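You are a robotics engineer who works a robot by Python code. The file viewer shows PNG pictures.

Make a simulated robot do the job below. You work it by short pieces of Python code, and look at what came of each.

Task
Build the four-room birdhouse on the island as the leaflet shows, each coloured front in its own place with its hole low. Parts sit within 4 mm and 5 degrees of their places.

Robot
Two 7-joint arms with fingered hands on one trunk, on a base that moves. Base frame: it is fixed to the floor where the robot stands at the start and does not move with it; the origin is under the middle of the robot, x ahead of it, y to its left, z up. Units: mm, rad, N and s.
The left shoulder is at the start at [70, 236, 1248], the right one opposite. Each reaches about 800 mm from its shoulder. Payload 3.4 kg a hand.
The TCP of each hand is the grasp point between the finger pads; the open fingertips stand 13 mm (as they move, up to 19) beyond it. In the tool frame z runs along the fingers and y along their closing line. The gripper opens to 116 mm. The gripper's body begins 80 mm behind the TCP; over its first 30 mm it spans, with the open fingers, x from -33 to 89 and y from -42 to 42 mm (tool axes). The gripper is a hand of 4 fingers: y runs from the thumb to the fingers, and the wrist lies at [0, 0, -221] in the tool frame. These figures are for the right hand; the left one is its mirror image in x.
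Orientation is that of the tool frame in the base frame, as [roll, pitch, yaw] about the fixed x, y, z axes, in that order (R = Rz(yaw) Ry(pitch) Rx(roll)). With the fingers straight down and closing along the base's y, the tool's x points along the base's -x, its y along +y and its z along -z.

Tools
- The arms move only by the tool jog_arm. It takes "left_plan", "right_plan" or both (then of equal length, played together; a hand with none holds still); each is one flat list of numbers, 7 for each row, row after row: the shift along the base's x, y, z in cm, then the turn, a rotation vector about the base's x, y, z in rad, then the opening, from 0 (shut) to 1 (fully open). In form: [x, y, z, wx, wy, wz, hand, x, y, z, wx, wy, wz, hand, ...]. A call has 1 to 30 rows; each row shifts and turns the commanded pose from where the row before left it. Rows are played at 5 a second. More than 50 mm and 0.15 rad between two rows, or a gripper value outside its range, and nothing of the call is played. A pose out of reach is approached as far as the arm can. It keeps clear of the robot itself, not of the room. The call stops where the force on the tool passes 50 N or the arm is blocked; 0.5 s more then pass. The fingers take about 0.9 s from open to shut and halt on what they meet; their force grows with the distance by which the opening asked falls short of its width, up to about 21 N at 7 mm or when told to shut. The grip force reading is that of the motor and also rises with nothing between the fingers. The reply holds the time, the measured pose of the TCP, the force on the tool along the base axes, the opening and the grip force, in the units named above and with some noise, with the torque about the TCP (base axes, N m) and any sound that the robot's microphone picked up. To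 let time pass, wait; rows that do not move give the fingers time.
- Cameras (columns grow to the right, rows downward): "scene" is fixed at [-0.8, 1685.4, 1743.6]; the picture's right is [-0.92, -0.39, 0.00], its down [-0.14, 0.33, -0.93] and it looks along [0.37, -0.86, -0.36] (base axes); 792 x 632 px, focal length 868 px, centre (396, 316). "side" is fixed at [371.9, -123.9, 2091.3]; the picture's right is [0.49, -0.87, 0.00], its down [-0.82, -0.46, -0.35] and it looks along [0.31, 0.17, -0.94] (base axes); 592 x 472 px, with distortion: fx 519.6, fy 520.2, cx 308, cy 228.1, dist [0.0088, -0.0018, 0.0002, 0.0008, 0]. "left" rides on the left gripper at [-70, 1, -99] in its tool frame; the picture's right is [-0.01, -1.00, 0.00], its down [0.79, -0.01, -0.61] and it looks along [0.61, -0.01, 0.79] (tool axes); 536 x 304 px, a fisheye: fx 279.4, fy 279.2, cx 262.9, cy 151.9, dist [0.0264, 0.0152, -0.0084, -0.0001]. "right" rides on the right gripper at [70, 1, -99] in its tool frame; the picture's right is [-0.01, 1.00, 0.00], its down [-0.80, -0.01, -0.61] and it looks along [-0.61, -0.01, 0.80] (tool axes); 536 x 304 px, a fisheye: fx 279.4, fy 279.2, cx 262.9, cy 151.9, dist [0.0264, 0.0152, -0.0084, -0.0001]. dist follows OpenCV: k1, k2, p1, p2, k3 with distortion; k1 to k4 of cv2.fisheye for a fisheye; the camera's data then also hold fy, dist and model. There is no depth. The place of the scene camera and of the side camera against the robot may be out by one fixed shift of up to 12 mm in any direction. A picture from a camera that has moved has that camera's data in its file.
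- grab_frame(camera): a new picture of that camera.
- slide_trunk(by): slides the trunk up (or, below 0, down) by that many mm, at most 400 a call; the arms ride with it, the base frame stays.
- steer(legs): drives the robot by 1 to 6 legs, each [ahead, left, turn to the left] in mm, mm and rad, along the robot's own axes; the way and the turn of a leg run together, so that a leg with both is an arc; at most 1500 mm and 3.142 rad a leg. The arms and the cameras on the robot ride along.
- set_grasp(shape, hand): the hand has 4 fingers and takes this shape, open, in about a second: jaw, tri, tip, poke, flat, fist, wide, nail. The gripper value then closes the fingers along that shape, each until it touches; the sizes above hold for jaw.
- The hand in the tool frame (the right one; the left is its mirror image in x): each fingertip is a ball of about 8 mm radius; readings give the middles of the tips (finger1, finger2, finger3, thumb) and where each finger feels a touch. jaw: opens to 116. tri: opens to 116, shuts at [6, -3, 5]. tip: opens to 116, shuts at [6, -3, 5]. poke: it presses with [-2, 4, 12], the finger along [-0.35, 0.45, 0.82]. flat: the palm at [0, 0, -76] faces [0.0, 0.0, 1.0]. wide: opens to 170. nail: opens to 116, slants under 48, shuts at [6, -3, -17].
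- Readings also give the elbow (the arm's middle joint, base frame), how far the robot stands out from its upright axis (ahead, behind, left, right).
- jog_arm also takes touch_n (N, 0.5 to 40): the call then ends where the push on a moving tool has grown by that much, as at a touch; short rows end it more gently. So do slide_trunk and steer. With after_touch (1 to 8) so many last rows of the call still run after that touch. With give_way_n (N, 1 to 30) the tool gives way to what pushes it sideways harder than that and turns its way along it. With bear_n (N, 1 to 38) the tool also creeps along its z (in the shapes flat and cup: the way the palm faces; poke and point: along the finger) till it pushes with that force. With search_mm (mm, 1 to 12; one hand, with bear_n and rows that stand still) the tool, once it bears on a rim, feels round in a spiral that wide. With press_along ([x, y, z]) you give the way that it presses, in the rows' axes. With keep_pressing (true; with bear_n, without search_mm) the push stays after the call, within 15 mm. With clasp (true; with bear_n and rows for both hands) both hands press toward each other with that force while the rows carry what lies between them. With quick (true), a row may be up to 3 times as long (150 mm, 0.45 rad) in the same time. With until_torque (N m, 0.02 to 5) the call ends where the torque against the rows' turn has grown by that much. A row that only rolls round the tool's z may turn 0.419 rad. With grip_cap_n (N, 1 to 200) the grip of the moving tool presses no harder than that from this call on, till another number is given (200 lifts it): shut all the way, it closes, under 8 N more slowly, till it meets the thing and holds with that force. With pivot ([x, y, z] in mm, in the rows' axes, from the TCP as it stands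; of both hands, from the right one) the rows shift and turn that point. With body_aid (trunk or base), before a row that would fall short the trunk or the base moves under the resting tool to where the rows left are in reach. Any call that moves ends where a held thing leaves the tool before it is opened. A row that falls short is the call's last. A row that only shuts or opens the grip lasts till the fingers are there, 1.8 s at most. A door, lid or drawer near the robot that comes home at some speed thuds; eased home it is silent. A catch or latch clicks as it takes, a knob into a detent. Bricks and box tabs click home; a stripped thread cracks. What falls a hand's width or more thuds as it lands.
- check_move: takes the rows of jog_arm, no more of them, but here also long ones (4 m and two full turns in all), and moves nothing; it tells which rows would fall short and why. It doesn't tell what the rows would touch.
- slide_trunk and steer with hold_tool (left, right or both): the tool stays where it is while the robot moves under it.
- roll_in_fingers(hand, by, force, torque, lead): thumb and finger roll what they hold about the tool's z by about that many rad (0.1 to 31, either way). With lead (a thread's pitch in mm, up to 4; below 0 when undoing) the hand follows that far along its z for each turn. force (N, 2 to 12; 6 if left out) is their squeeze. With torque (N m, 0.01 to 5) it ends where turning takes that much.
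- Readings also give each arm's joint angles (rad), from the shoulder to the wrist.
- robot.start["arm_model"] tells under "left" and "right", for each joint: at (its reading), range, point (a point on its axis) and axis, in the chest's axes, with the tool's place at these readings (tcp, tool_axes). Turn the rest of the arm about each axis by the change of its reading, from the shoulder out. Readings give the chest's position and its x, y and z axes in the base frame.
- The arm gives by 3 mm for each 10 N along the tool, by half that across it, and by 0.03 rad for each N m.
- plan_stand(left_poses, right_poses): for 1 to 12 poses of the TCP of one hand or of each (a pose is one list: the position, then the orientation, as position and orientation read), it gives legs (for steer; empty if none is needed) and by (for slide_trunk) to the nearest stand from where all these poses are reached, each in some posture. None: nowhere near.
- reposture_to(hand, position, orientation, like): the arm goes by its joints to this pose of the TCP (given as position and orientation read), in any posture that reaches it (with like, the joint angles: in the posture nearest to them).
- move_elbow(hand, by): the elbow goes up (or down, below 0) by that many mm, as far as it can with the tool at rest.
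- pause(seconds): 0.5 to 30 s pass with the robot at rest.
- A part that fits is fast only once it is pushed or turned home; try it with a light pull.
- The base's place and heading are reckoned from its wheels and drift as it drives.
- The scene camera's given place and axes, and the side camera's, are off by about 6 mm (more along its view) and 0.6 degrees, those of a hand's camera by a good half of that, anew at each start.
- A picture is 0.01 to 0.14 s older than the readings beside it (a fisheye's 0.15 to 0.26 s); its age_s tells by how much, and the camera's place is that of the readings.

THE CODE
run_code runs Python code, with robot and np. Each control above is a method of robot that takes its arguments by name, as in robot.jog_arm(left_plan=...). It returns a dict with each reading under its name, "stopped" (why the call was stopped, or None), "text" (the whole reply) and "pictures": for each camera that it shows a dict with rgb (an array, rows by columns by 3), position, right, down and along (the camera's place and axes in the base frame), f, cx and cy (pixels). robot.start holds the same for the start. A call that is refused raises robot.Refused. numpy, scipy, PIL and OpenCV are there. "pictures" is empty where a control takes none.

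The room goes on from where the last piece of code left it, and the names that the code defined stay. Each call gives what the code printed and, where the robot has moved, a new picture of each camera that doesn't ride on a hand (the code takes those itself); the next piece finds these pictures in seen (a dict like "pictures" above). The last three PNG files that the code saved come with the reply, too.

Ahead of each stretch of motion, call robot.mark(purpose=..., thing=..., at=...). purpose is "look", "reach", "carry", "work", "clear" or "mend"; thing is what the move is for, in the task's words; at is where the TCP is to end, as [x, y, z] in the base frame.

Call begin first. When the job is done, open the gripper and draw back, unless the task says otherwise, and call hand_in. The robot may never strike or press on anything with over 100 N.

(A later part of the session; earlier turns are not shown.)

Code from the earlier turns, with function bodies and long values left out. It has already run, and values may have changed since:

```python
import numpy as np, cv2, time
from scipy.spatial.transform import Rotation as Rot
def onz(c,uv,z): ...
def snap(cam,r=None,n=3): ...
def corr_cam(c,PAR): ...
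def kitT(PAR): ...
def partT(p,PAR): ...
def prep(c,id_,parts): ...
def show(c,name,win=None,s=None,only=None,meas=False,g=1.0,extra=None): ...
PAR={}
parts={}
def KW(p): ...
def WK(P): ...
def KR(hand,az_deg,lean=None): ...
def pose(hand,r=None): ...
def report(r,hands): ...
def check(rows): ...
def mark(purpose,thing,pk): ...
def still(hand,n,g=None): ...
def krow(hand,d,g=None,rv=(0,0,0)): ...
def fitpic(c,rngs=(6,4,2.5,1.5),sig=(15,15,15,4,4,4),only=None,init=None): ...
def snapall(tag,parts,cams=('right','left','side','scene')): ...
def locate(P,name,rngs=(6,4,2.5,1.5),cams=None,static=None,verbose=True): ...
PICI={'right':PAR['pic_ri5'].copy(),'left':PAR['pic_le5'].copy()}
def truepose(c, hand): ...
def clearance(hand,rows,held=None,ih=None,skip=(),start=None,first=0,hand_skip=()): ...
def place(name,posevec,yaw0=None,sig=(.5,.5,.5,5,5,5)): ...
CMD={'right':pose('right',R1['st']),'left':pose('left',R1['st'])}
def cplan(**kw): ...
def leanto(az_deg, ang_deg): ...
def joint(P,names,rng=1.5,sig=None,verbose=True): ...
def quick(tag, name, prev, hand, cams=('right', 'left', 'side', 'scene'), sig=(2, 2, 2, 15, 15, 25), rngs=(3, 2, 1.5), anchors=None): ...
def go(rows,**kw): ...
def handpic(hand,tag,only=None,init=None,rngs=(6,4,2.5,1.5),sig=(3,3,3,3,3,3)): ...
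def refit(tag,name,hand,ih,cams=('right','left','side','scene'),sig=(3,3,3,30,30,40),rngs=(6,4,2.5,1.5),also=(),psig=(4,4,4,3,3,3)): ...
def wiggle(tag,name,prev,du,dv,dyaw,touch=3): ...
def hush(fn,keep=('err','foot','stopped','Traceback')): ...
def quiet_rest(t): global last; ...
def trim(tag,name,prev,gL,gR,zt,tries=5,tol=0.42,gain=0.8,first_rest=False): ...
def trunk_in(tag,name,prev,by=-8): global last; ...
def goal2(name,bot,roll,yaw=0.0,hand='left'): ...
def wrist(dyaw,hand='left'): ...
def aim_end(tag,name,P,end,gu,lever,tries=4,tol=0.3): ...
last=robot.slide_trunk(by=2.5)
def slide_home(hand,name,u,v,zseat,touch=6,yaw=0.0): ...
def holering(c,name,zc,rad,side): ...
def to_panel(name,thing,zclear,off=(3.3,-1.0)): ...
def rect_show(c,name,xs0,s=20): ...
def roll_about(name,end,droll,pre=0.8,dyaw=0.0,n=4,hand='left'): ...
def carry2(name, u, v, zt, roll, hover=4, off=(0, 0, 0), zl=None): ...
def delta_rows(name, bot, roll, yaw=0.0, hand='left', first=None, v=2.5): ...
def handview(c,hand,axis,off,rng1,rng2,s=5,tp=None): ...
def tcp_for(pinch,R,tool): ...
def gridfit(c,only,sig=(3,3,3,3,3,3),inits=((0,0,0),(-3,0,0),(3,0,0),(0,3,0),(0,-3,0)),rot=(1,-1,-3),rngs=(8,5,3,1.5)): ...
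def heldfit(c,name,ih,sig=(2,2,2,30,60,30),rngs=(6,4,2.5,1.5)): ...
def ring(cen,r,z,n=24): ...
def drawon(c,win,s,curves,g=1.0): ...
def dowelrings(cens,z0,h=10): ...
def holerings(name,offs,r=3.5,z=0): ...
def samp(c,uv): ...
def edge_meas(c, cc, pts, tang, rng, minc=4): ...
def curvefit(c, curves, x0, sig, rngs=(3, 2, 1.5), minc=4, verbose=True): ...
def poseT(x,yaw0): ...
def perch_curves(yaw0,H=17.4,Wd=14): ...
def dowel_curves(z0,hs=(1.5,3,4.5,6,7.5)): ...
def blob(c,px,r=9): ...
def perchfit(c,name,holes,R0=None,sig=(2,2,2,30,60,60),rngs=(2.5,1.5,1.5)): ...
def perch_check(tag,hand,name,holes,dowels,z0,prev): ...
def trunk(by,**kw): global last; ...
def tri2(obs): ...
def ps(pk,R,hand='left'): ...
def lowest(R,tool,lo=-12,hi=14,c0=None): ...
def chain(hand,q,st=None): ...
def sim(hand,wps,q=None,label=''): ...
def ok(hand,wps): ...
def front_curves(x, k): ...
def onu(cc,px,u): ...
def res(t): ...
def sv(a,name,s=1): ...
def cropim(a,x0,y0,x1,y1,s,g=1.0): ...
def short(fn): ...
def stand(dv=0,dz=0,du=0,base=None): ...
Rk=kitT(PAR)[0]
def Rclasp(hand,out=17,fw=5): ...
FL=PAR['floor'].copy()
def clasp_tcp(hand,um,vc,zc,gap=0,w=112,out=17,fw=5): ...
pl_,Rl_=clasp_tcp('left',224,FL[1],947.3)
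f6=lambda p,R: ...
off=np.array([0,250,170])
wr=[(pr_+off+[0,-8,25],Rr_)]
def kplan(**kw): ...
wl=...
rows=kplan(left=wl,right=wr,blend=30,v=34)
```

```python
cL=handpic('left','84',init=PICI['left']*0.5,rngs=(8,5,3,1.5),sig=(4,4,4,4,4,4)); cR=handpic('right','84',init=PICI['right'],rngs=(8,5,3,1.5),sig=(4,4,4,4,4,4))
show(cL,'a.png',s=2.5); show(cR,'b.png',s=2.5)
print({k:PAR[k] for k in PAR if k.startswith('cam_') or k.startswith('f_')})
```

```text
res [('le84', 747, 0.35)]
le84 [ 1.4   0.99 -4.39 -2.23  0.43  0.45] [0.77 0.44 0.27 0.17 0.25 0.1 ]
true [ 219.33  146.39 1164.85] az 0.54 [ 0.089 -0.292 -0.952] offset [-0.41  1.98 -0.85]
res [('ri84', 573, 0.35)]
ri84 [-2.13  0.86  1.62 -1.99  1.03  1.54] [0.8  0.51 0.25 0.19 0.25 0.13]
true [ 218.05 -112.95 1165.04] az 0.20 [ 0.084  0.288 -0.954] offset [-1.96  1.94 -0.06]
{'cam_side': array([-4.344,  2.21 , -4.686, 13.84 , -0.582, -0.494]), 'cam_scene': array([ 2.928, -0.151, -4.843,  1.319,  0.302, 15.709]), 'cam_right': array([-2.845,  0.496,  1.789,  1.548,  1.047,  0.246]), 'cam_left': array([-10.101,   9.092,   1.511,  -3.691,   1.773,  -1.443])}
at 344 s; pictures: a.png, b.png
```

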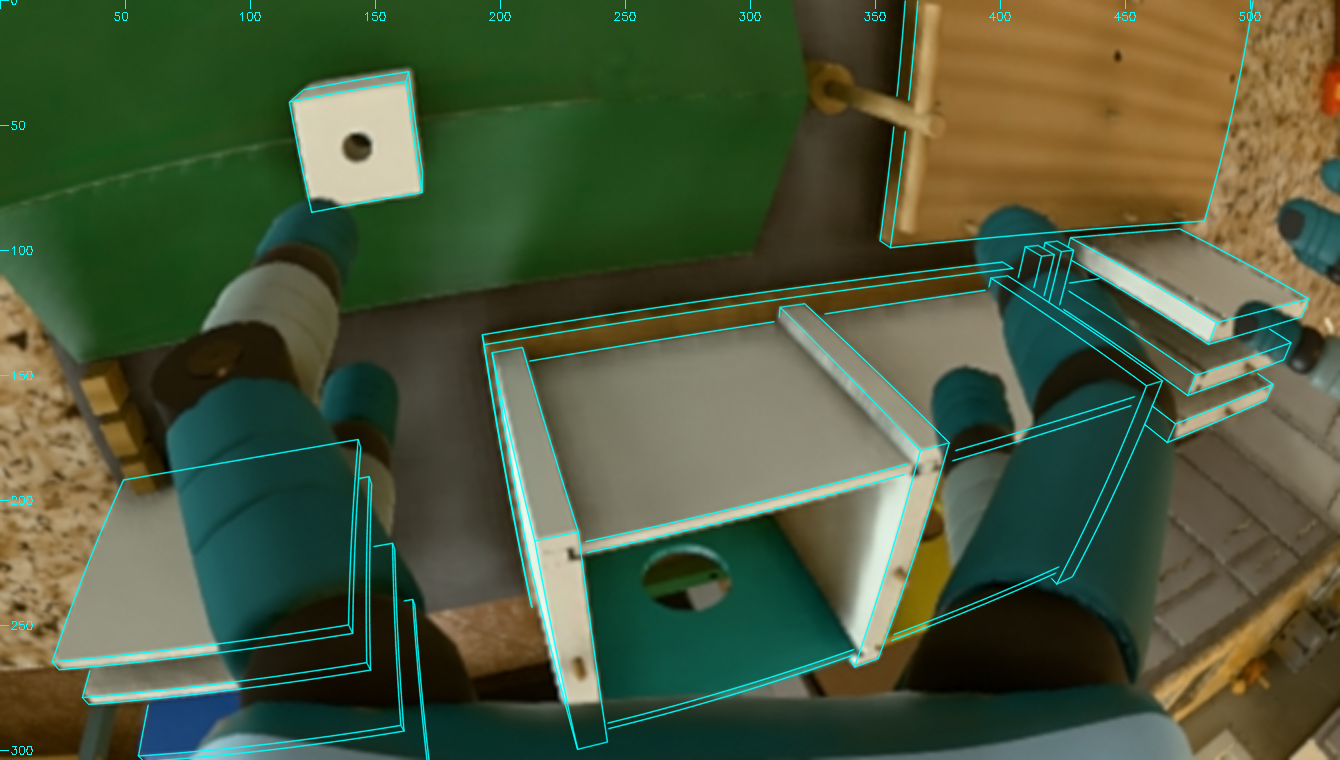

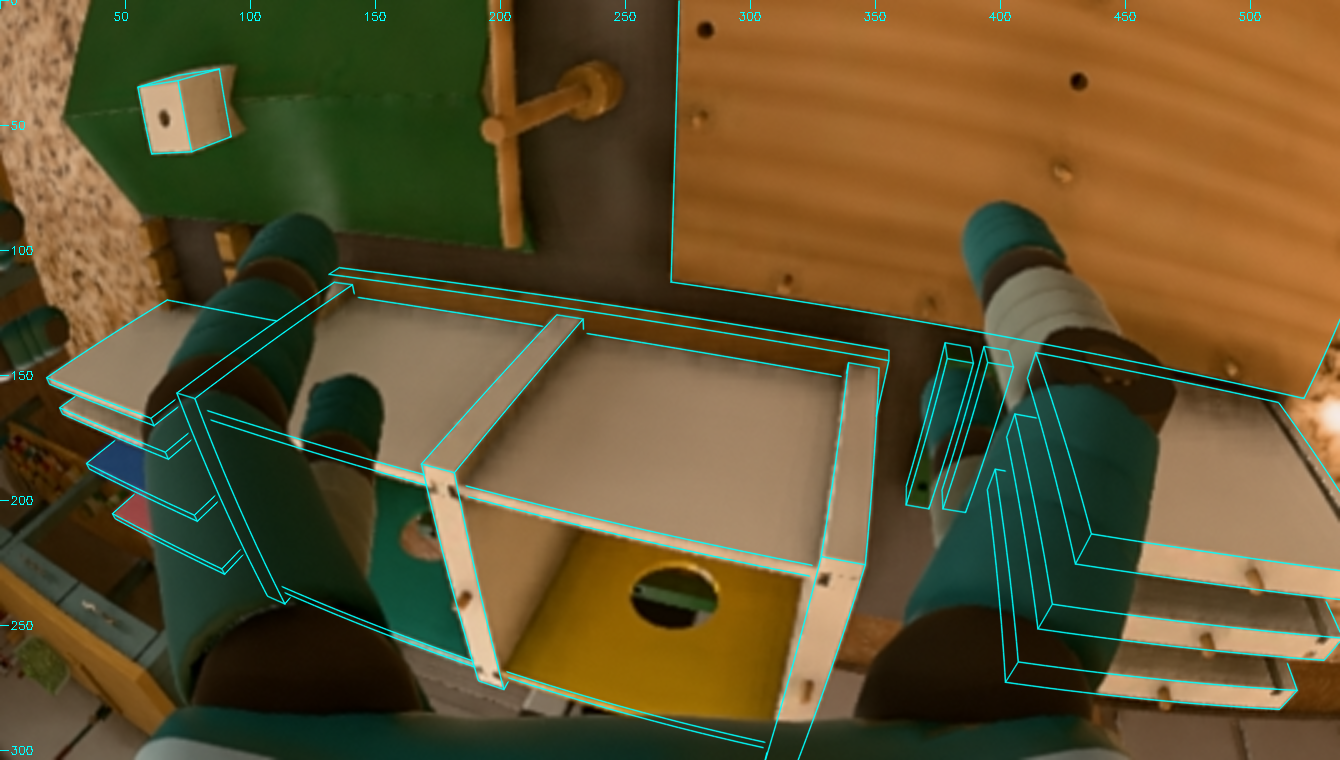

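```python
for n in ('w3','w4','w5'):
    a=PAR[parts[n]['pose']].copy(); print(n,a.round(2),parts[n].get('yaw0'),PAR[parts[n]['dim']])
    place(n,a,sig=(1,1.5,0.3,6,12,4))
P=snapall('85',parts)
for cam,c0 in (('left',cL),('right',cR)):
    fitpic(P[cam],rngs=(2.5,1.5),sig=(4,4,4,4,4,4),init=PAR['pic_'+c0['id']])
for cam in ('side','scene'):
    fitpic(P[cam],rngs=(2,1.5),sig=(1,1,1,1,1,1))
joint(P,['w3','w4','w5'],rng=2); joint(P,['w3','w4','w5'],rng=1.5)
cc=corr_cam(P['right'],PAR)
for px in ((705/2.5,30/2.5),(1078/2.5,81/2.5)):
    b=blob(P['right'],px,r=6); print(px,b)
short(blob); short(onz)
```

```text
w3 [  19.75 -162.75 1087.18    2.97   -1.62   -1.5 ] 3.141592653589793 [160.   16.1 140. ]
w4 [  19.88    0.1  1087.07   -1.71   -2.15    0.55] 0 [160.   16.1 140. ]
w5 [  19.69  162.82 1086.9     6.81    0.61    0.55] 0 [160.   16.1 140. ]
res [('le85', 739, 0.36)]
le85 [ 1.5   0.96 -4.31 -2.24  0.48  0.43] [0.77 0.44 0.27 0.17 0.25 0.1 ]
res [('ri85', 569, 0.37)]
ri85 [-1.63  0.89  1.65 -1.99  1.16  1.63] [0.83 0.54 0.26 0.2  0.26 0.14]
res [('si85', 937, 0.18)]
si85 [-0.23 -0.12 -0.17  0.17 -0.24  0.58] [0.53 0.5  0.25 0.58 0.6  0.33]
res [('sc85', 896, 0.24)]
sc85 [-0.03  0.23 -0.15 -0.38 -0.17 -0.33] [0.26 0.24 0.36 0.43 0.48 0.51]
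res [('ri85', 568, 0.33), ('le85', 736, 0.32), ('si85', 935, 0.18), ('sc85', 893, 0.24)]
w3 [  19.81 -162.89 1087.08    5.74    0.77    1.12] [0.15 0.16 0.16 1.76 1.5  1.52]
w4 [  20.      0.16 1087.     -2.88    2.97    2.4 ] [0.13 0.14 0.12 1.62 1.73 1.16]
w5 [  20.13  163.08 1086.88   -0.03    3.73    3.75] [0.13 0.12 0.14 1.27 1.31 1.49]
res [('ri85', 570, 0.33), ('le85', 743, 0.32), ('si85', 938, 0.18), ('sc85', 900, 0.25)]
w3 [  19.8  -162.88 1087.08    5.61    0.72    1.16] [0.15 0.16 0.16 1.74 1.5  1.51]
w4 [  19.99    0.15 1087.     -2.77    3.      2.33] [0.13 0.14 0.12 1.61 1.73 1.16]
w5 [  20.17  163.07 1086.9    -0.6     3.48    3.97] [0.13 0.12 0.14 1.26 1.29 1.48]
(282.0, 12.0) [281.548  11.581]
(431.2, 32.4) [430.848  32.273]
blob (c, px, r=9) range + NULL 3 () get_iter: for_iter:to L2 =>it int + NULL round + NULL px 0 [] () () int + NULL round + NULL px 1 [] () () store_fast_store_fast:y0, x0 c 'rgb' [] load_fast_load_fast:y0, r - 3 + load_fast_load_fast:y0, r + 2 - build_slice: load_fast_load_fast:x0, r - load_fast_load_fast:x0, r + 1 + build_slice: 1 build_tuple: [] .astype + NULL|self float () =>w np .median + NULL|self np .r_ w None None build_slice: 0 build_tuple: [] w None None build_slice: -1 build_tuple: [] build_tuple: [] () =>bg np .clip + NULL|self 0.5 load_fast_load_fast:bg, w .min + NULL|self () + * w - 0 None () 0 compare_op:> =>m np .nonzero + NULL|self m () unpack_sequence: store_fast_store_fast:yy, xx load_fast_load_fast:x0, r - xx .mean + NULL|self () + load_fast_load_fast:y0, r - 3 + yy .mean + NULL|self () + build_tuple: =>px jump_backward:to L1 end_for: ; np .array + NULL|self px () ret

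onz (c, uv, z) ray + NULL load_fast_load_fast:c, uv () =>d np .array c 'position' [] float () =>o load_fast_load_fast:o, d load_fast_load_fast:z, o 2 [] - d None None build_slice: 2 build_tuple: [] / None None build_slice: None build_tuple: [] * + ret
at 344 s; pictures: none, as the robot has not moved
```

```python
cc=corr_cam(P['right'],PAR)
print([ (WK(onz(cc,np.array([b]),952.83)[0])-FL[:3]).round(2) for b in ([281.55,11.58],[430.85,32.27])])
for n in ('w3','w4','w5'): place(n,PAR[parts[n]['pose']].copy())
OFF0={h:WK(truepose(P[h],h)[0])-WK(pose(h,P[h]['st'])[0]) for h in ('left','right')}
TP0={h:truepose(P[h],h) for h in ('left','right')}; RD0={h:pose(h) for h in ('left','right')}
print(OFF0, last['robot x, y, heading'], last['chest position'])
P85=P
# side step along kit -v, expressed in robot axes
hd=last['robot x, y, heading'][2]; dk=PAR['kit'][3]*1e-3-hd
d=-250
leg=[float(-d*np.sin(dk)),float(d*np.cos(dk)),0.0]; print(leg)
mark('reach','upper floor',pl_+[0,8,195])
prev=last
last=robot.steer(legs=[leg]); report(last,('left','right')); print(last['robot x, y, heading'],WK(last['chest position']))
```

```text
[array([ 20.11, 162.93,  -0.  ]), array([20.07,  0.08, -0.  ])]
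{'left': array([-0.402,  1.967, -0.833]), 'right': array([-2.006,  2.068, -0.223])} [227.3, 107.2, 0.112] [236.1, 107.5, 1420.9]
[1.1161280048444786, -249.9975085041385, 0.0]
t 346.1 stopped None
left kit [ 220.17  -98.9  1166.7 ] az 0.41 z-axis [0.0889, -0.2955, -0.9512] F [ 0.7  0.4 -0.7] T [ 0.02 -0.01 -0.02] w 111.1 gf 0.1 q [1.566, 0.408, -1.723, 0.937, -1.262, 1.218, -1.108]
right kit [ 220.41 -358.48 1165.5 ] az 0.49 z-axis [0.0837, 0.2863, -0.9545] F [-0.7  0.5  0.1] T [-0.   -0.02 -0.01] w 111.8 gf 0.1 q [1.513, 0.412, -1.616, 0.929, -1.351, 1.264, -1.119]
  | left_fingertips: [[-18.7, 63.6, 3.9], [19.1, 64.0, 4.8], [18.9, -64.1, 4.1], [-18.2, -64.4, 5.6]]
  | right_fingertips: [[18.9, 63.9, 3.9], [-19.9, 63.8, 4.1], [-18.9, -64.2, 4.4], [18.2, -64.5, 5.0]]
[257.0, -141.7, 0.119] [-407.132 -227.575 1421.4  ]
at 346 s; pictures: scene, side
```

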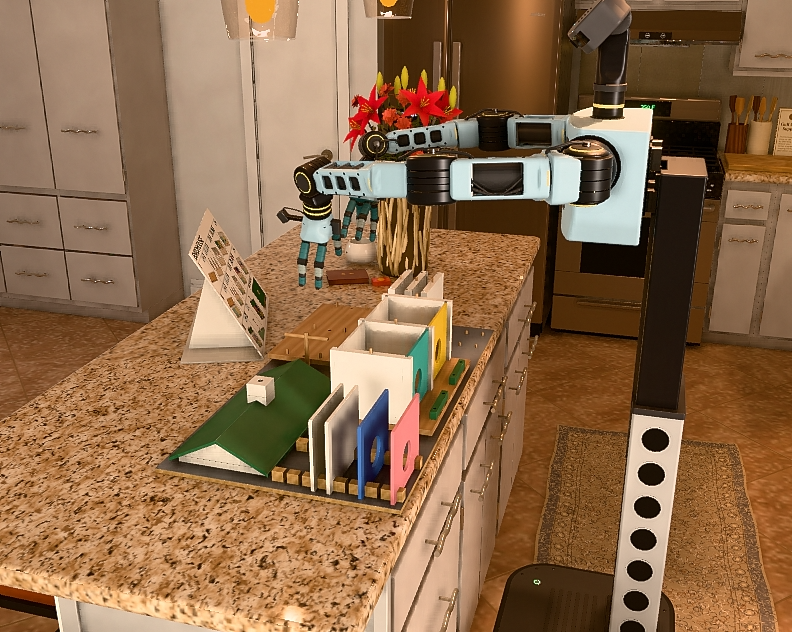

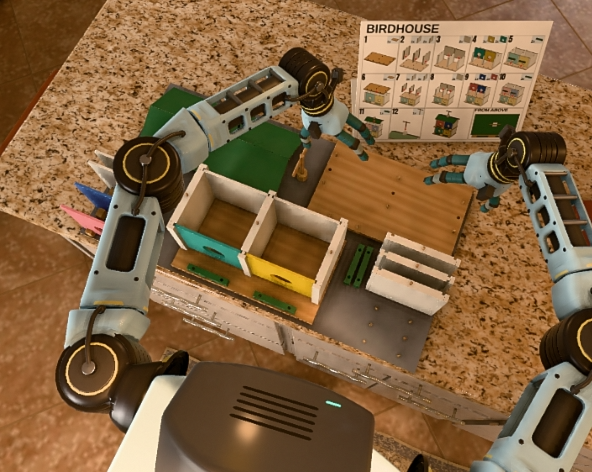

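```python
def carry_cmd(a,b):
    xa,ya,ha=a['robot x, y, heading']; xb,yb,hb=b['robot x, y, heading']
    Rz=Rot.from_euler('z',hb-ha).as_matrix()
    for h in CMD:
        CMD[h]=(Rz@(CMD[h][0]-[xa,ya,0])+[xb,yb,0],Rz@CMD[h][1])
quiet_rest(0.6); carry_cmd(prev,last)
report(last,('left','right')); print(last['robot x, y, heading'],WK(last['chest position']))
print([WK(CMD[h][0]).round(1) for h in ('left','right')])
cL=handpic('left','86',init=PAR['pic_le85'],rngs=(10,8,5,3,1.5),sig=(6,6,6,8,8,8)); cR=handpic('right','86',init=PAR['pic_ri85'],rngs=(10,8,5,3,1.5),sig=(6,6,6,8,8,8))
show(cL,'a.png',s=2.5); show(cR,'b.png',s=2.5)
```

```text
t 346.7 stopped None
left kit [ 219.14 -103.41 1166.8 ] az 0.29 z-axis [0.0884, -0.2937, -0.9518] F [-0.  -0.5  0.2] T [-0.01  0.04 -0.01] w 111.1 gf 0.0 q [1.566, 0.408, -1.723, 0.937, -1.262, 1.218, -1.108]
right kit [ 219.78 -362.13 1164.6 ] az 0.43 z-axis [0.0848, 0.29, -0.9532] F [-0.2 -0.1 -0.1] T [-0.02  0.    0.01] w 111.8 gf 0.0 q [1.513, 0.414, -1.616, 0.929, -1.351, 1.264, -1.119]
  | left_fingertips: [[-18.7, 63.6, 3.9], [19.1, 64.0, 4.8], [18.9, -64.1, 4.1], [-18.2, -64.4, 5.6]]
  | right_fingertips: [[18.9, 63.9, 3.9], [-19.9, 63.8, 4.1], [-18.9, -64.2, 4.4], [18.2, -64.5, 5.0]]
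[257.0, -141.9, 0.119] [-406.405 -231.687 1420.7  ]
[array([ 221.6,  -99.9, 1165.3]), array([ 223.5, -362.2, 1165.3])]
res [('le86', 701, 0.27)]
le86 [-2.22  0.84 -3.36 -2.61 -0.56 -0.33] [0.84 0.85 0.4  0.36 0.28 0.17]
true [ 219.6  -100.97 1166.17] az 0.43 [ 0.086 -0.292 -0.952] offset [ 0.46  2.44 -0.63]
res [('ri86', 694, 0.26)]
ri86 [-3.7  -1.35  2.38 -0.07 -1.17 -0.51] [0.84 0.52 0.31 0.19 0.29 0.17]
true [ 220.64 -361.91 1164.71] az 0.34 [ 0.081  0.29  -0.954] offset [0.86 0.23 0.11]
at 347 s; pictures: scene, side, a.png, b.png
```

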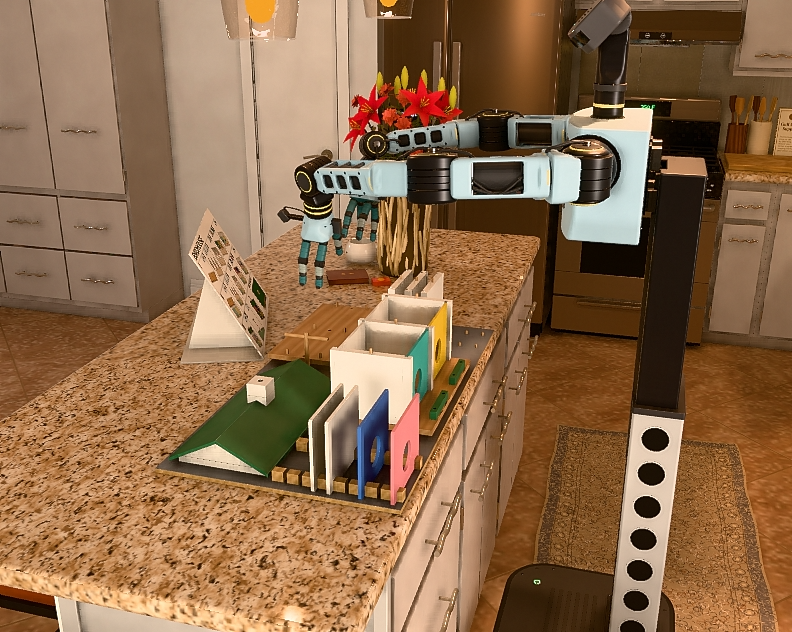

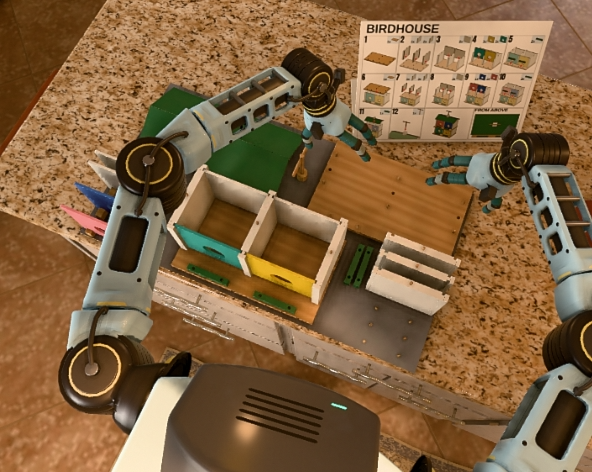

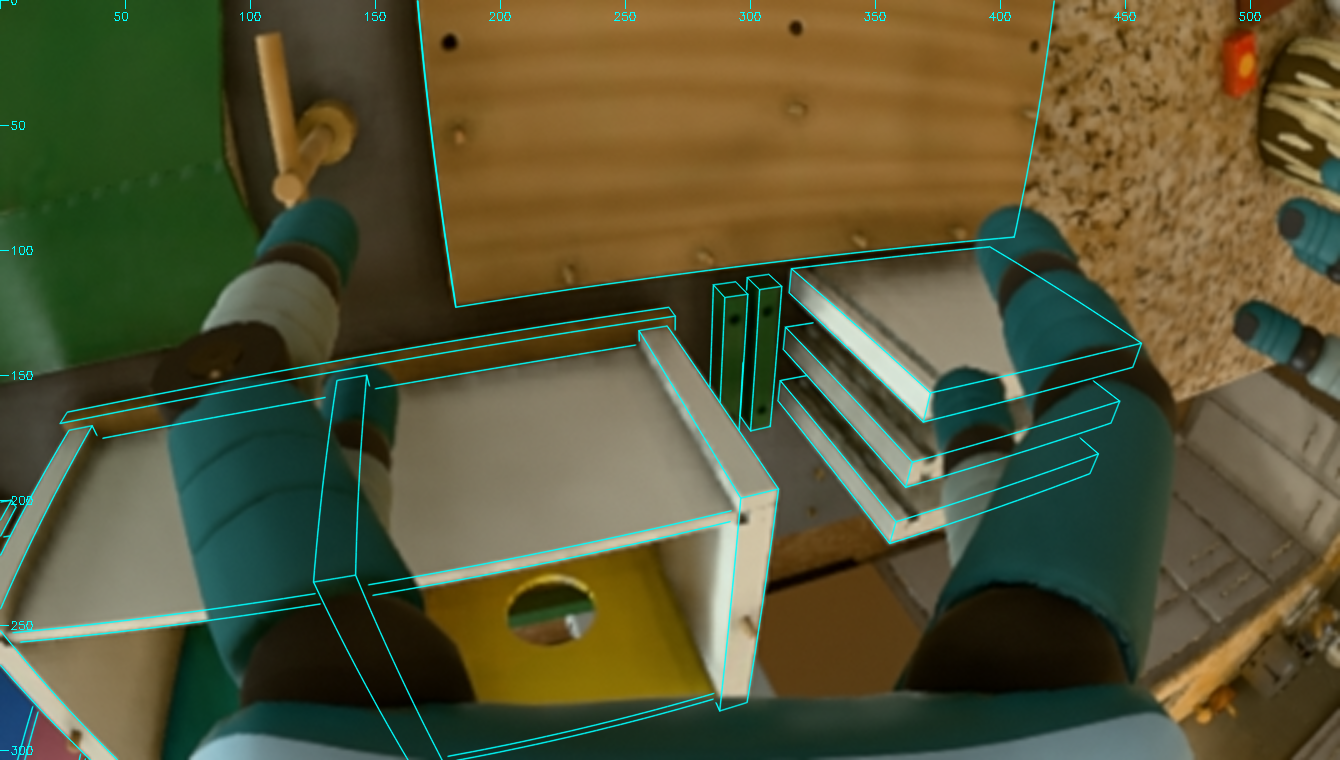

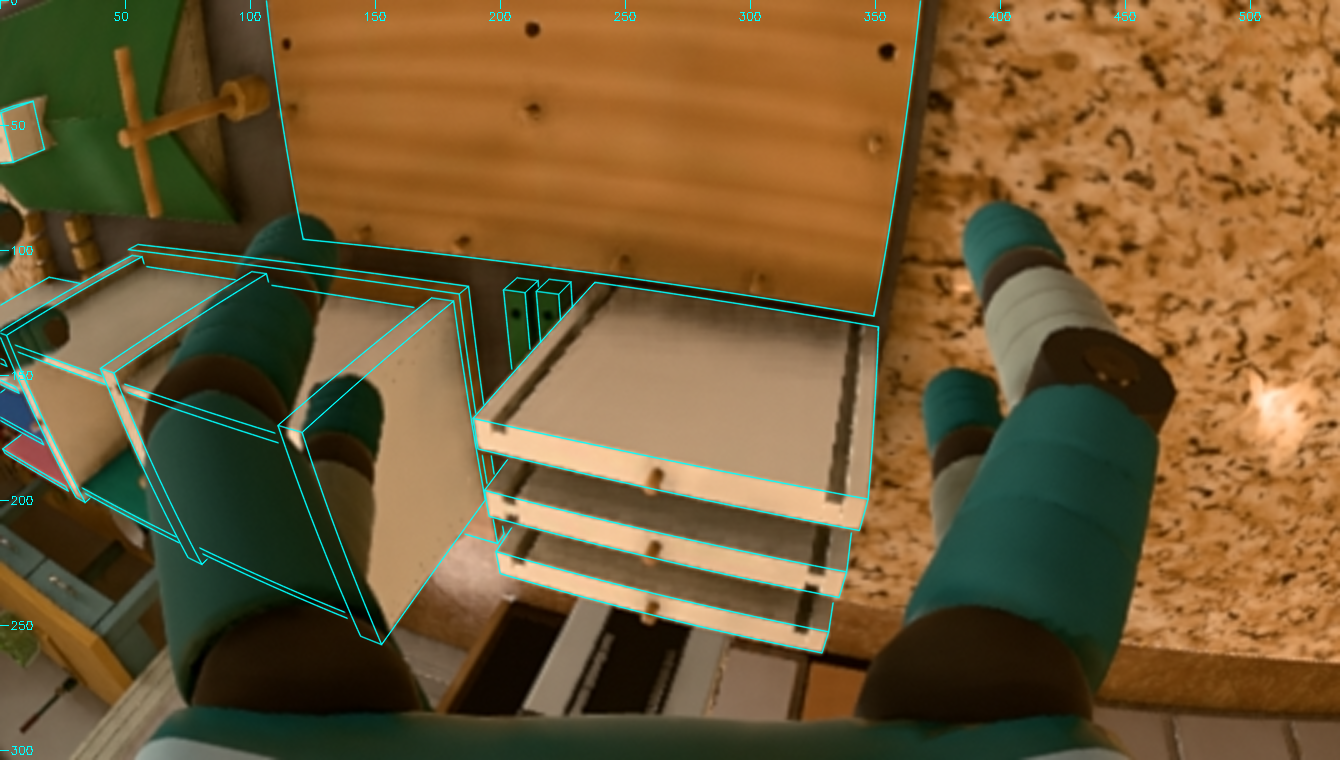

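```python
tL=truepose(cL,'left'); tR=truepose(cR,'right')
gl,Rl_=clasp_tcp('left',224,FL[1],947.3,gap=4); gr,Rr_=clasp_tcp('right',224,FL[1],947.3,gap=4)
dL=gl-WK(tL[0]); dR=gr-WK(tR[0]); print(dL,dR)
rvL=Rot.from_matrix(Rl_@tL[1].T).as_rotvec(); rvR=Rot.from_matrix(Rr_@tR[1].T).as_rotvec(); print(rvL@Rk,rvR@Rk)
for h,t,d in (('left',tL,dL),('right',tR,dR)):
    rows_=np.array([krow(h,[d[0],d[1],-15])]+[krow(h,[0,0,(d[2]+15)/18])]*18)
    print(h,clearance(h,rows_,start=t))
print(PAR['vbar'],PAR['dvbar'],PAR['vstem'],PAR[parts['vstem']['dim']],PAR['vhold'],PAR[parts['vhold']['dim']])
cl_=corr_cam(cL,PAR); cr_=corr_cam(cR,PAR)
for a,b in (((268,36),(123,48)),((288,188),(125,137))):
    print(WK(tri2([(cl_,np.array(a)/2.5),(cr_,np.array(b)/2.5)])[0]) if isinstance(tri2([(cl_,np.array(a)/2.5),(cr_,np.array(b)/2.5)]),tuple) else tri2([(cl_,np.array(a)/2.5),(cr_,np.array(b)/2.5)]))
```

```text
[   2.386   -6.574 -195.846] [   1.345    0.081 -194.382]
[ 0.001  0.001 -0.007] [ 0.003 -0.001 -0.006]
left [('hand-floor', 3.8, 18), ('hand-vhold', 8.4, 18), ('hand-vbar', 14.7, 14), ('hand-vstem', 16.4, 18)]
right [('hand-floor', 3.8, 18)]
[ 225.5  -12.6 1033.     0.     0.     0. ] [100.   8.   8.] [ 225.   -12.7 1038.     0.     0.     0. ] [  8.   8. 110.] [225. -13. 965.   0.   0.   0.] [24. 24. 38.]
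[-384.27   -98.991 1018.656]
[-434.367  -93.358 1029.862]
at 347 s; pictures: none, as the robot has not moved
```

```python
mark('reach','upper floor',gl)
def two(dl,dr,n,rvl=(0,0,0),rvr=(0,0,0)):
    return {'left':np.array([krow('left',np.array(dl)/n,rv=np.array(rvl)/n)]*n),'right':np.array([krow('right',np.array(dr)/n,rv=np.array(rvr)/n)]*n)}
r=go(two([dL[0],dL[1],-6],[dR[0],dR[1],-4.5],2,rvL@Rk,rvR@Rk),quiet=True)
trunk(-168)
quiet_rest(0.5); report(last,('left','right'))
cL=handpic('left','87',init=PAR['pic_le86'],rngs=(8,5,3,1.5),sig=(6,6,6,6,6,6)); cR=handpic('right','87',init=PAR['pic_ri86'],rngs=(8,5,3,1.5),sig=(6,6,6,6,6,6))
show(cL,'a.png',s=2.5); show(cR,'b.png',s=2.5)
```

```text
trunk None [264.4, -140.9, 1252.8] 
t 350.5 stopped None
left kit [ 222.11 -110.7   992.2 ] az -0.22 z-axis [0.0829, -0.2935, -0.9523] F [-0.1  0.2 -0.1] T [ 0.03 -0.01 -0.03] w 111.1 gf 0.1 q [1.55, 0.374, -1.719, 0.89, -1.26, 1.218, -1.129]
right kit [ 219.88 -362.15  992.7 ] az 0.43 z-axis [0.0848, 0.29, -0.9532] F [-0.2 -0.2 -0.2] T [ 0.02 -0.02  0.01] w 111.8 gf 0.1 q [1.508, 0.401, -1.621, 0.911, -1.347, 1.257, -1.127]
  | left_fingertips: [[-18.7, 63.6, 3.9], [19.1, 64.0, 4.8], [18.9, -64.1, 4.1], [-18.2, -64.4, 5.6]]
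  | right_fingertips: [[18.9, 63.9, 3.9], [-19.9, 63.8, 4.1], [-18.9, -64.2, 4.4], [18.2, -64.5, 5.0]]
res [('le87', 256, 0.33)]
le87 [ 1.42  6.39 -4.83 -6.76  1.53 -0.63] [1.24 2.11 0.73 0.44 0.37 0.64]
true [ 221.46 -104.56  991.66] az 0.23 [ 0.084 -0.296 -0.952] offset [-0.65  6.14 -0.54]
res [('ri87', 131, 0.32)]
ri87 [-1.21 -4.63 -3.63 -3.88 -2.27 -0.55] [1.63 1.93 1.09 0.56 0.52 0.44]
true [ 221.85 -357.63  993.35] az 0.45 [ 0.084  0.296 -0.952] offset [1.98 4.51 0.65]
at 351 s; pictures: scene, side, a.png, b.png
```

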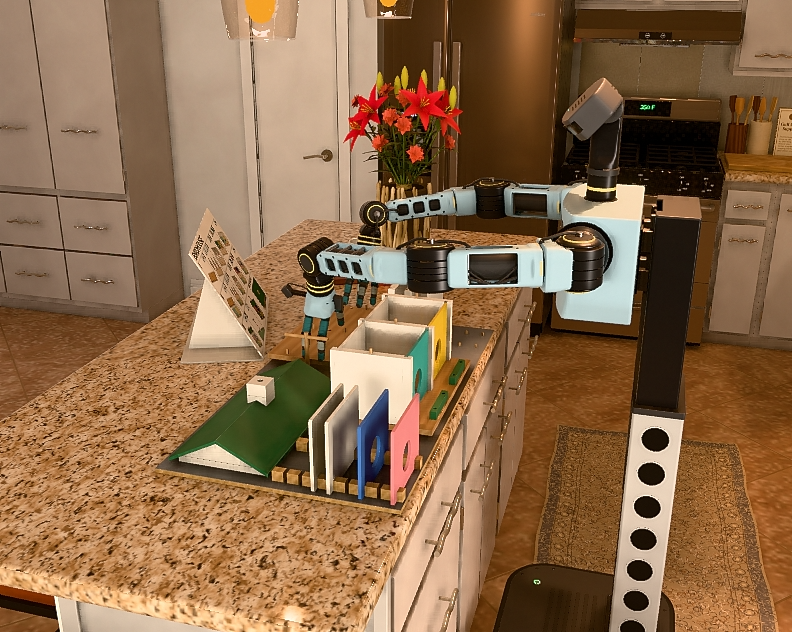

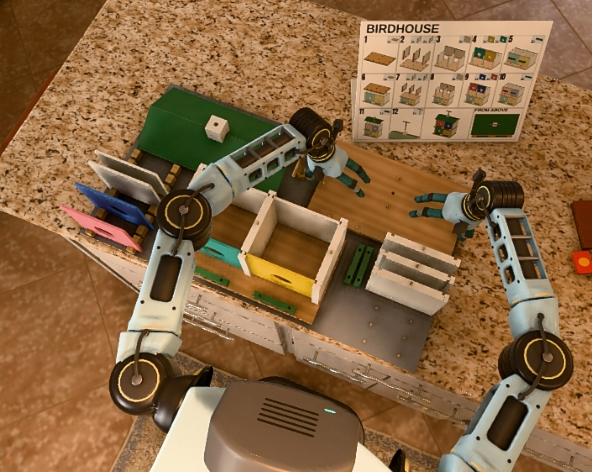

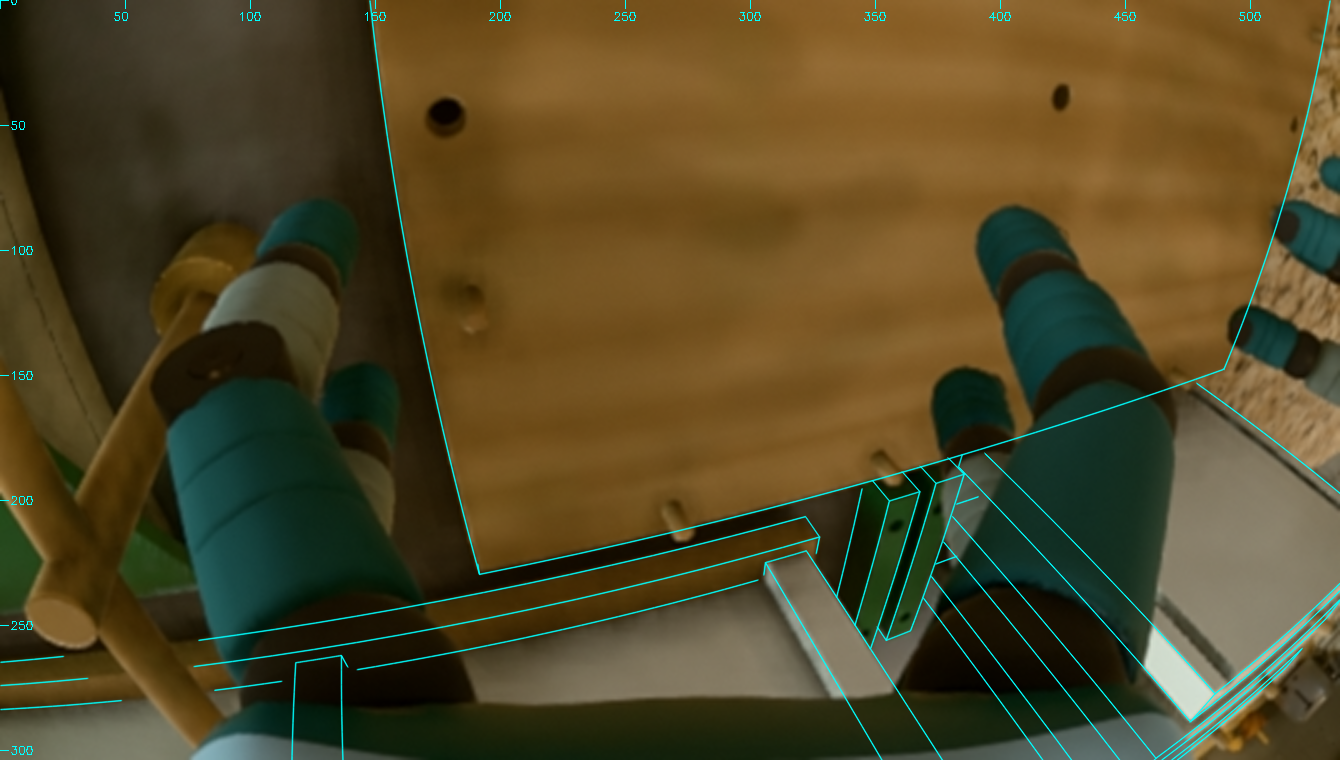

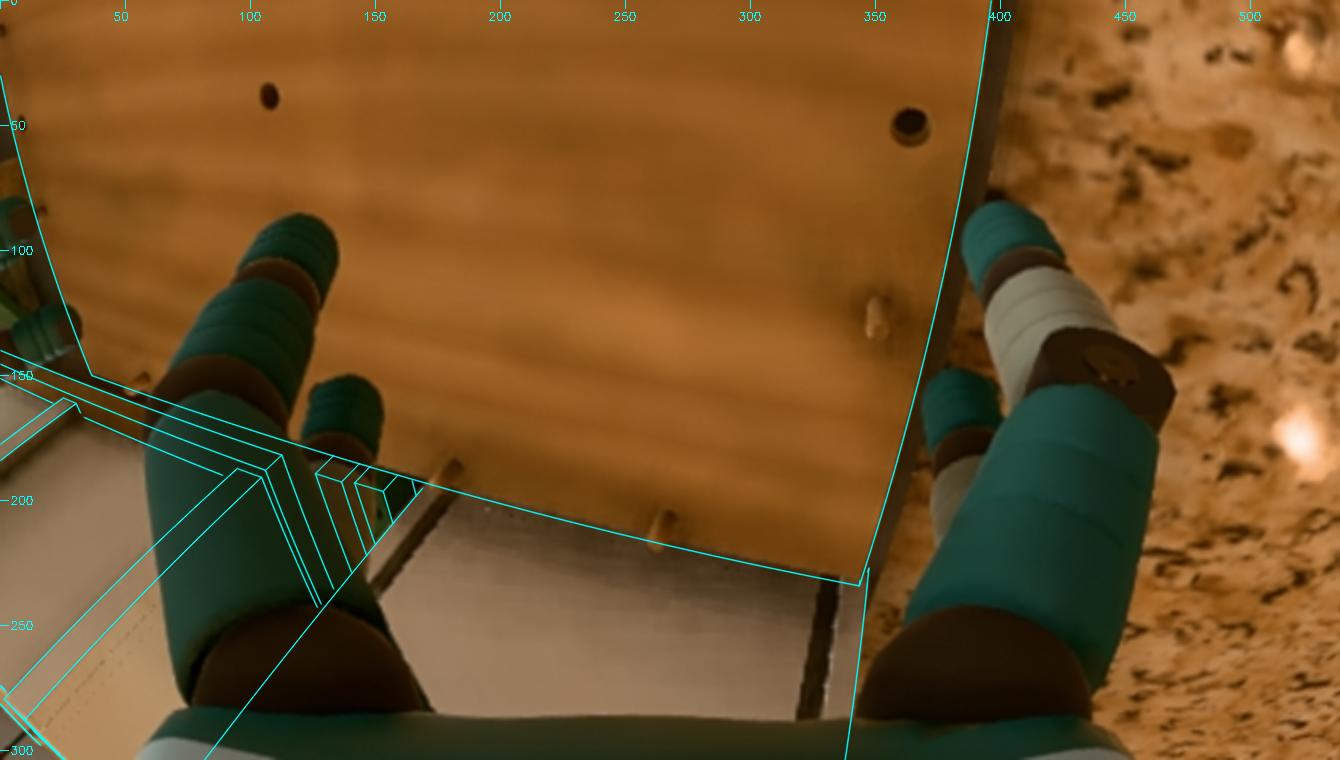

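```python
tL=truepose(cL,'left'); tR=truepose(cR,'right')
gl,_=clasp_tcp('left',224,FL[1],947.3,gap=3); gr,_=clasp_tcp('right',224,FL[1],947.3,gap=4)
dL=gl-WK(tL[0]); dR=gr-WK(tR[0]); print(dL,dR)
mark('reach','upper floor',gl)
a=two([dL[0],dL[1],-2],[dR[0],dR[1],-2],1); b=two([0,0,dL[2]+2],[0,0,dR[2]+2],5)
rows={h:np.vstack([a[h],b[h]]) for h in a}
r=go(rows,touch_n=4,quiet=True)
quiet_rest(0.5); report(last,('left','right'))
cL=handpic('left','88',init=PAR['pic_le87'],rngs=(6,4,2.5,1.5),sig=(6,6,6,6,6,6)); cR=handpic('right','88',init=PAR['pic_ri87'],rngs=(6,4,2.5,1.5),sig=(6,6,6,6,6,6))
show(cL,'a.png',s=2.5); show(cR,'b.png',s=2.5)
for h,cx in (('left',cL),('right',cR)):
    p,R=truepose(cx,h); print(h,[WK(p+R@np.array(t)).round(1).tolist() for t in last[h+'_fingertips'][:2]])
```

```text
[  0.522  -3.977 -21.336] [  0.132  -4.191 -23.032]
t 352.8 stopped None
left kit [ 223.28 -113.66  971.5 ] az -0.22 z-axis [0.0829, -0.2935, -0.9523] F [ 0.1 -0.2 -0. ] T [-0.02  0.   -0.01] w 111.1 gf 0.1 q [1.51, 0.351, -1.724, 0.86, -1.269, 1.185, -1.143]
right kit [ 221.26 -367.54  970.5 ] az 0.43 z-axis [0.0848, 0.29, -0.9532] F [-0.2 -0.4 -0.2] T [ 0.02  0.01 -0.01] w 111.8 gf 0.1 q [1.468, 0.398, -1.627, 0.885, -1.354, 1.223, -1.157]
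  | left_fingertips: [[-18.7, 63.6, 3.9], [19.1, 64.0, 4.8], [18.9, -64.1, 4.1], [-18.2, -64.4, 5.6]]
  | right_fingertips: [[18.9, 63.9, 3.9], [-19.9, 63.8, 4.1], [-18.9, -64.2, 4.4], [18.2, -64.5, 5.0]]
res [('le88', 161, 0.27)]
le88 [ 1.69  1.6  -3.97 -5.01  2.53 -0.13] [2.27 2.38 0.99 0.46 0.57 0.77]
true [ 221.5  -108.6   971.38] az 0.03 [ 0.085 -0.292 -0.953] offset [-1.77  5.06 -0.12]
res [('ri88', 150, 0.24)]
ri88 [-0.35  2.08  0.4  -4.72 -0.43 -0.17] [2.42 1.64 0.99 0.45 0.44 0.52]
true [ 221.57 -363.24  971.72] az 0.49 [ 0.085  0.288 -0.954] offset [0.31 4.3  1.22]
left [[242.1, -48.9, 950.8], [204.5, -48.8, 946.5]]
right [[242.9, -423.1, 951.4], [204.3, -423.3, 947.7]]
at 353 s; pictures: scene, side, a.png, b.png
```

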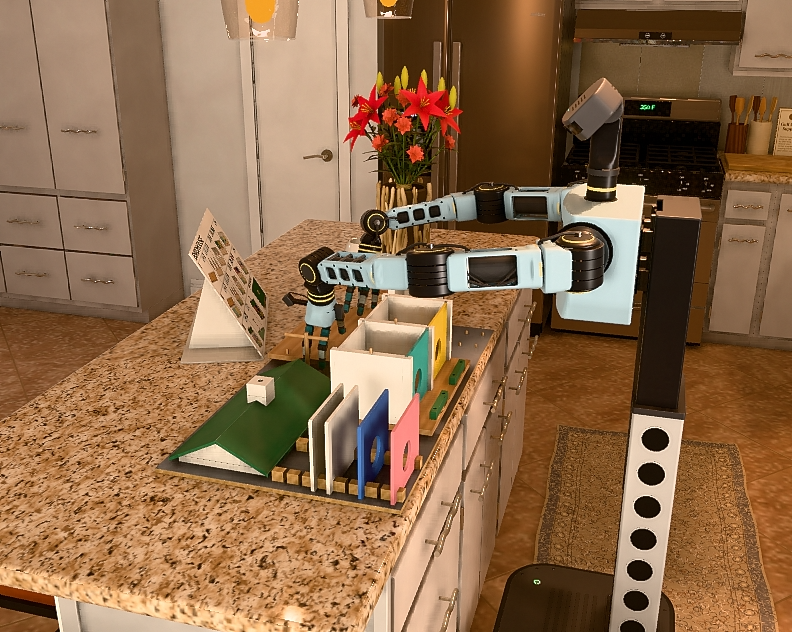

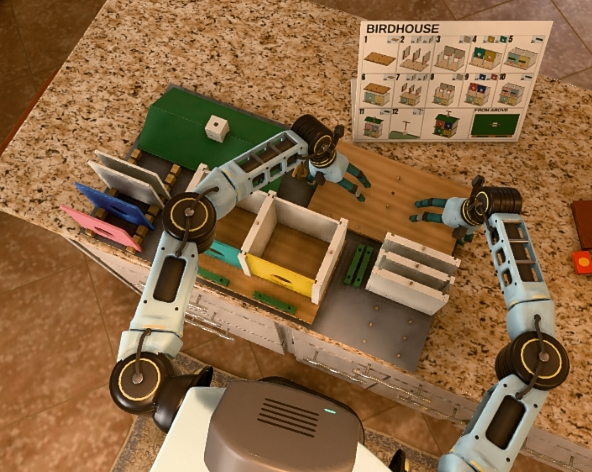

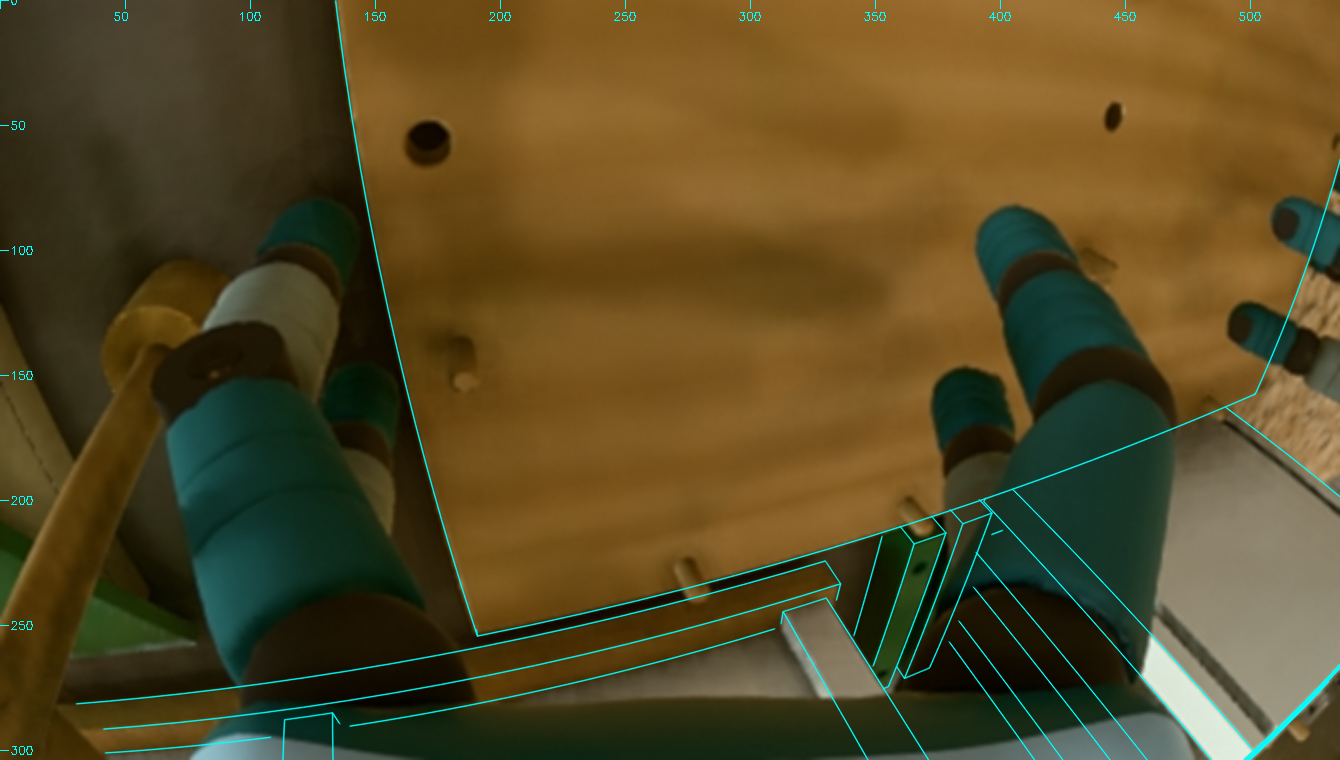

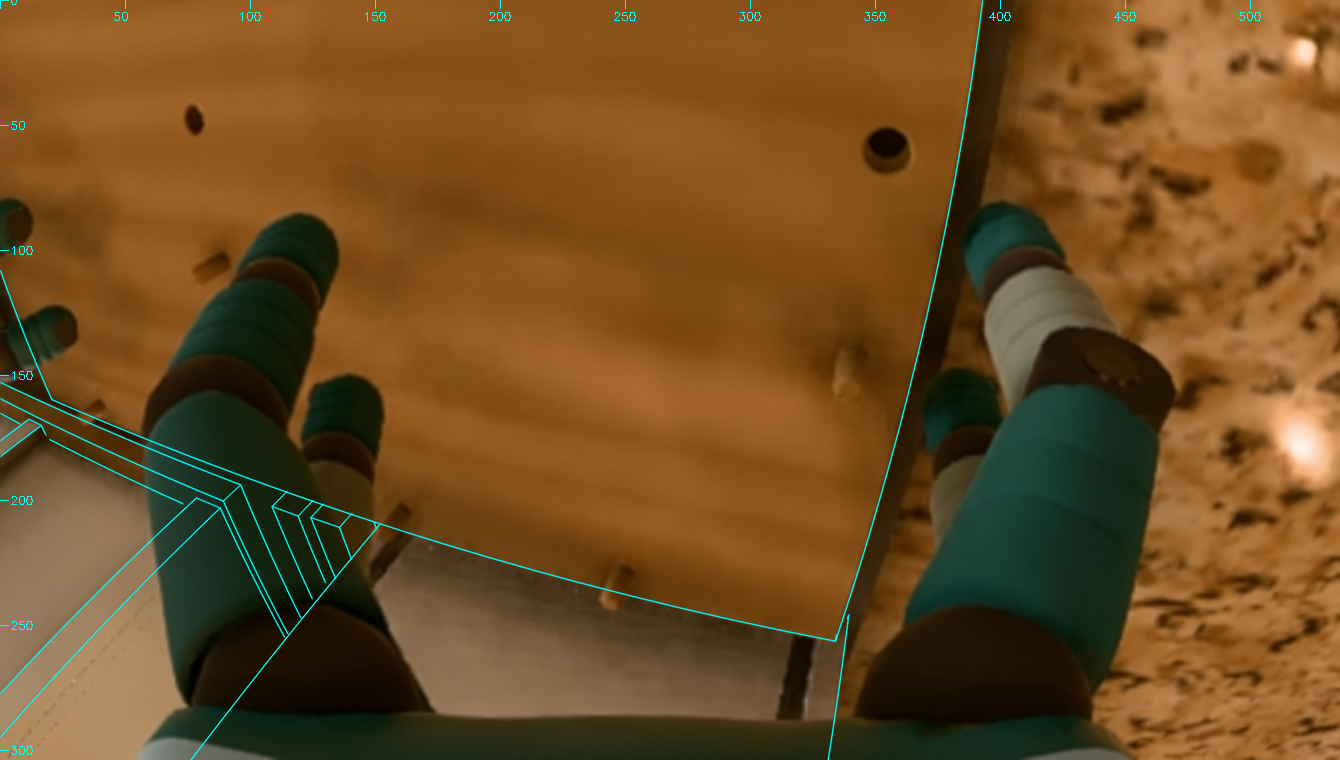

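```python
r=go(two([0,-2.4,-2.5],[0,4.9,-3.2],2),quiet=True)
def pivot_of(pk): return [float(x) for x in KW(pk)-pose('right')[0]]
piv=[float(x) for x in Rk@np.array([16,123.2,-22])]
rows={'left':still('left',6),'right':still('right',6)}
def craw(rows,**kw):
    global last
    last=robot.jog_arm(left_plan=[float(x) for x in np.ravel(rows['left'])],right_plan=[float(x) for x in np.ravel(rows['right'])],**kw)
    report(last,('left','right'))
    for h in CMD: CMD[h]=pose(h)
    return last
r=craw(rows,bear_n=12,clasp=True,pivot=piv)
```

```text
t 356.4 stopped None
left kit [ 222.76 -120.64  968.7 ] az 0.06 z-axis [0.0875, -0.2835, -0.955] F [-0.1  6.3 -0. ] T [ 0.2   0.02 -0.01] w 111.3 gf 0.1 q [1.506, 0.323, -1.728, 0.838, -1.278, 1.183, -1.133]
right kit [ 223.97 -354.67  966.7 ] az 0.03 z-axis [0.0879, 0.2837, -0.9549] F [ 0.1 -7.4 -0.3] T [-0.23 -0.06  0.02] w 111.6 gf 0.0 q [1.464, 0.365, -1.63, 0.869, -1.367, 1.211, -1.133]
  | left_fingertips: [[-19.2, 67.4, 2.9], [19.5, 67.6, 3.6], [18.9, -64.1, 4.1], [-18.2, -64.4, 5.6]]
  | left_touch: [[-18.8, 61.0, 2.5], [19.7, 61.4, 1.5], -, -]
  | right_fingertips: [[19.2, 66.9, 3.2], [-19.4, 67.4, 3.6], [-18.9, -64.2, 4.4], [18.2, -64.5, 5.0]]
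  | right_touch: [[18.1, 61.4, 3.1], [-18.9, 60.6, 2.3], -, -]
  | left joints allow a turn about the tool's z of: [1.745, -4.189]
  | right joints allow a turn about the tool's z of: [4.189, -1.745]
at 356 s; pictures: scene, side
```

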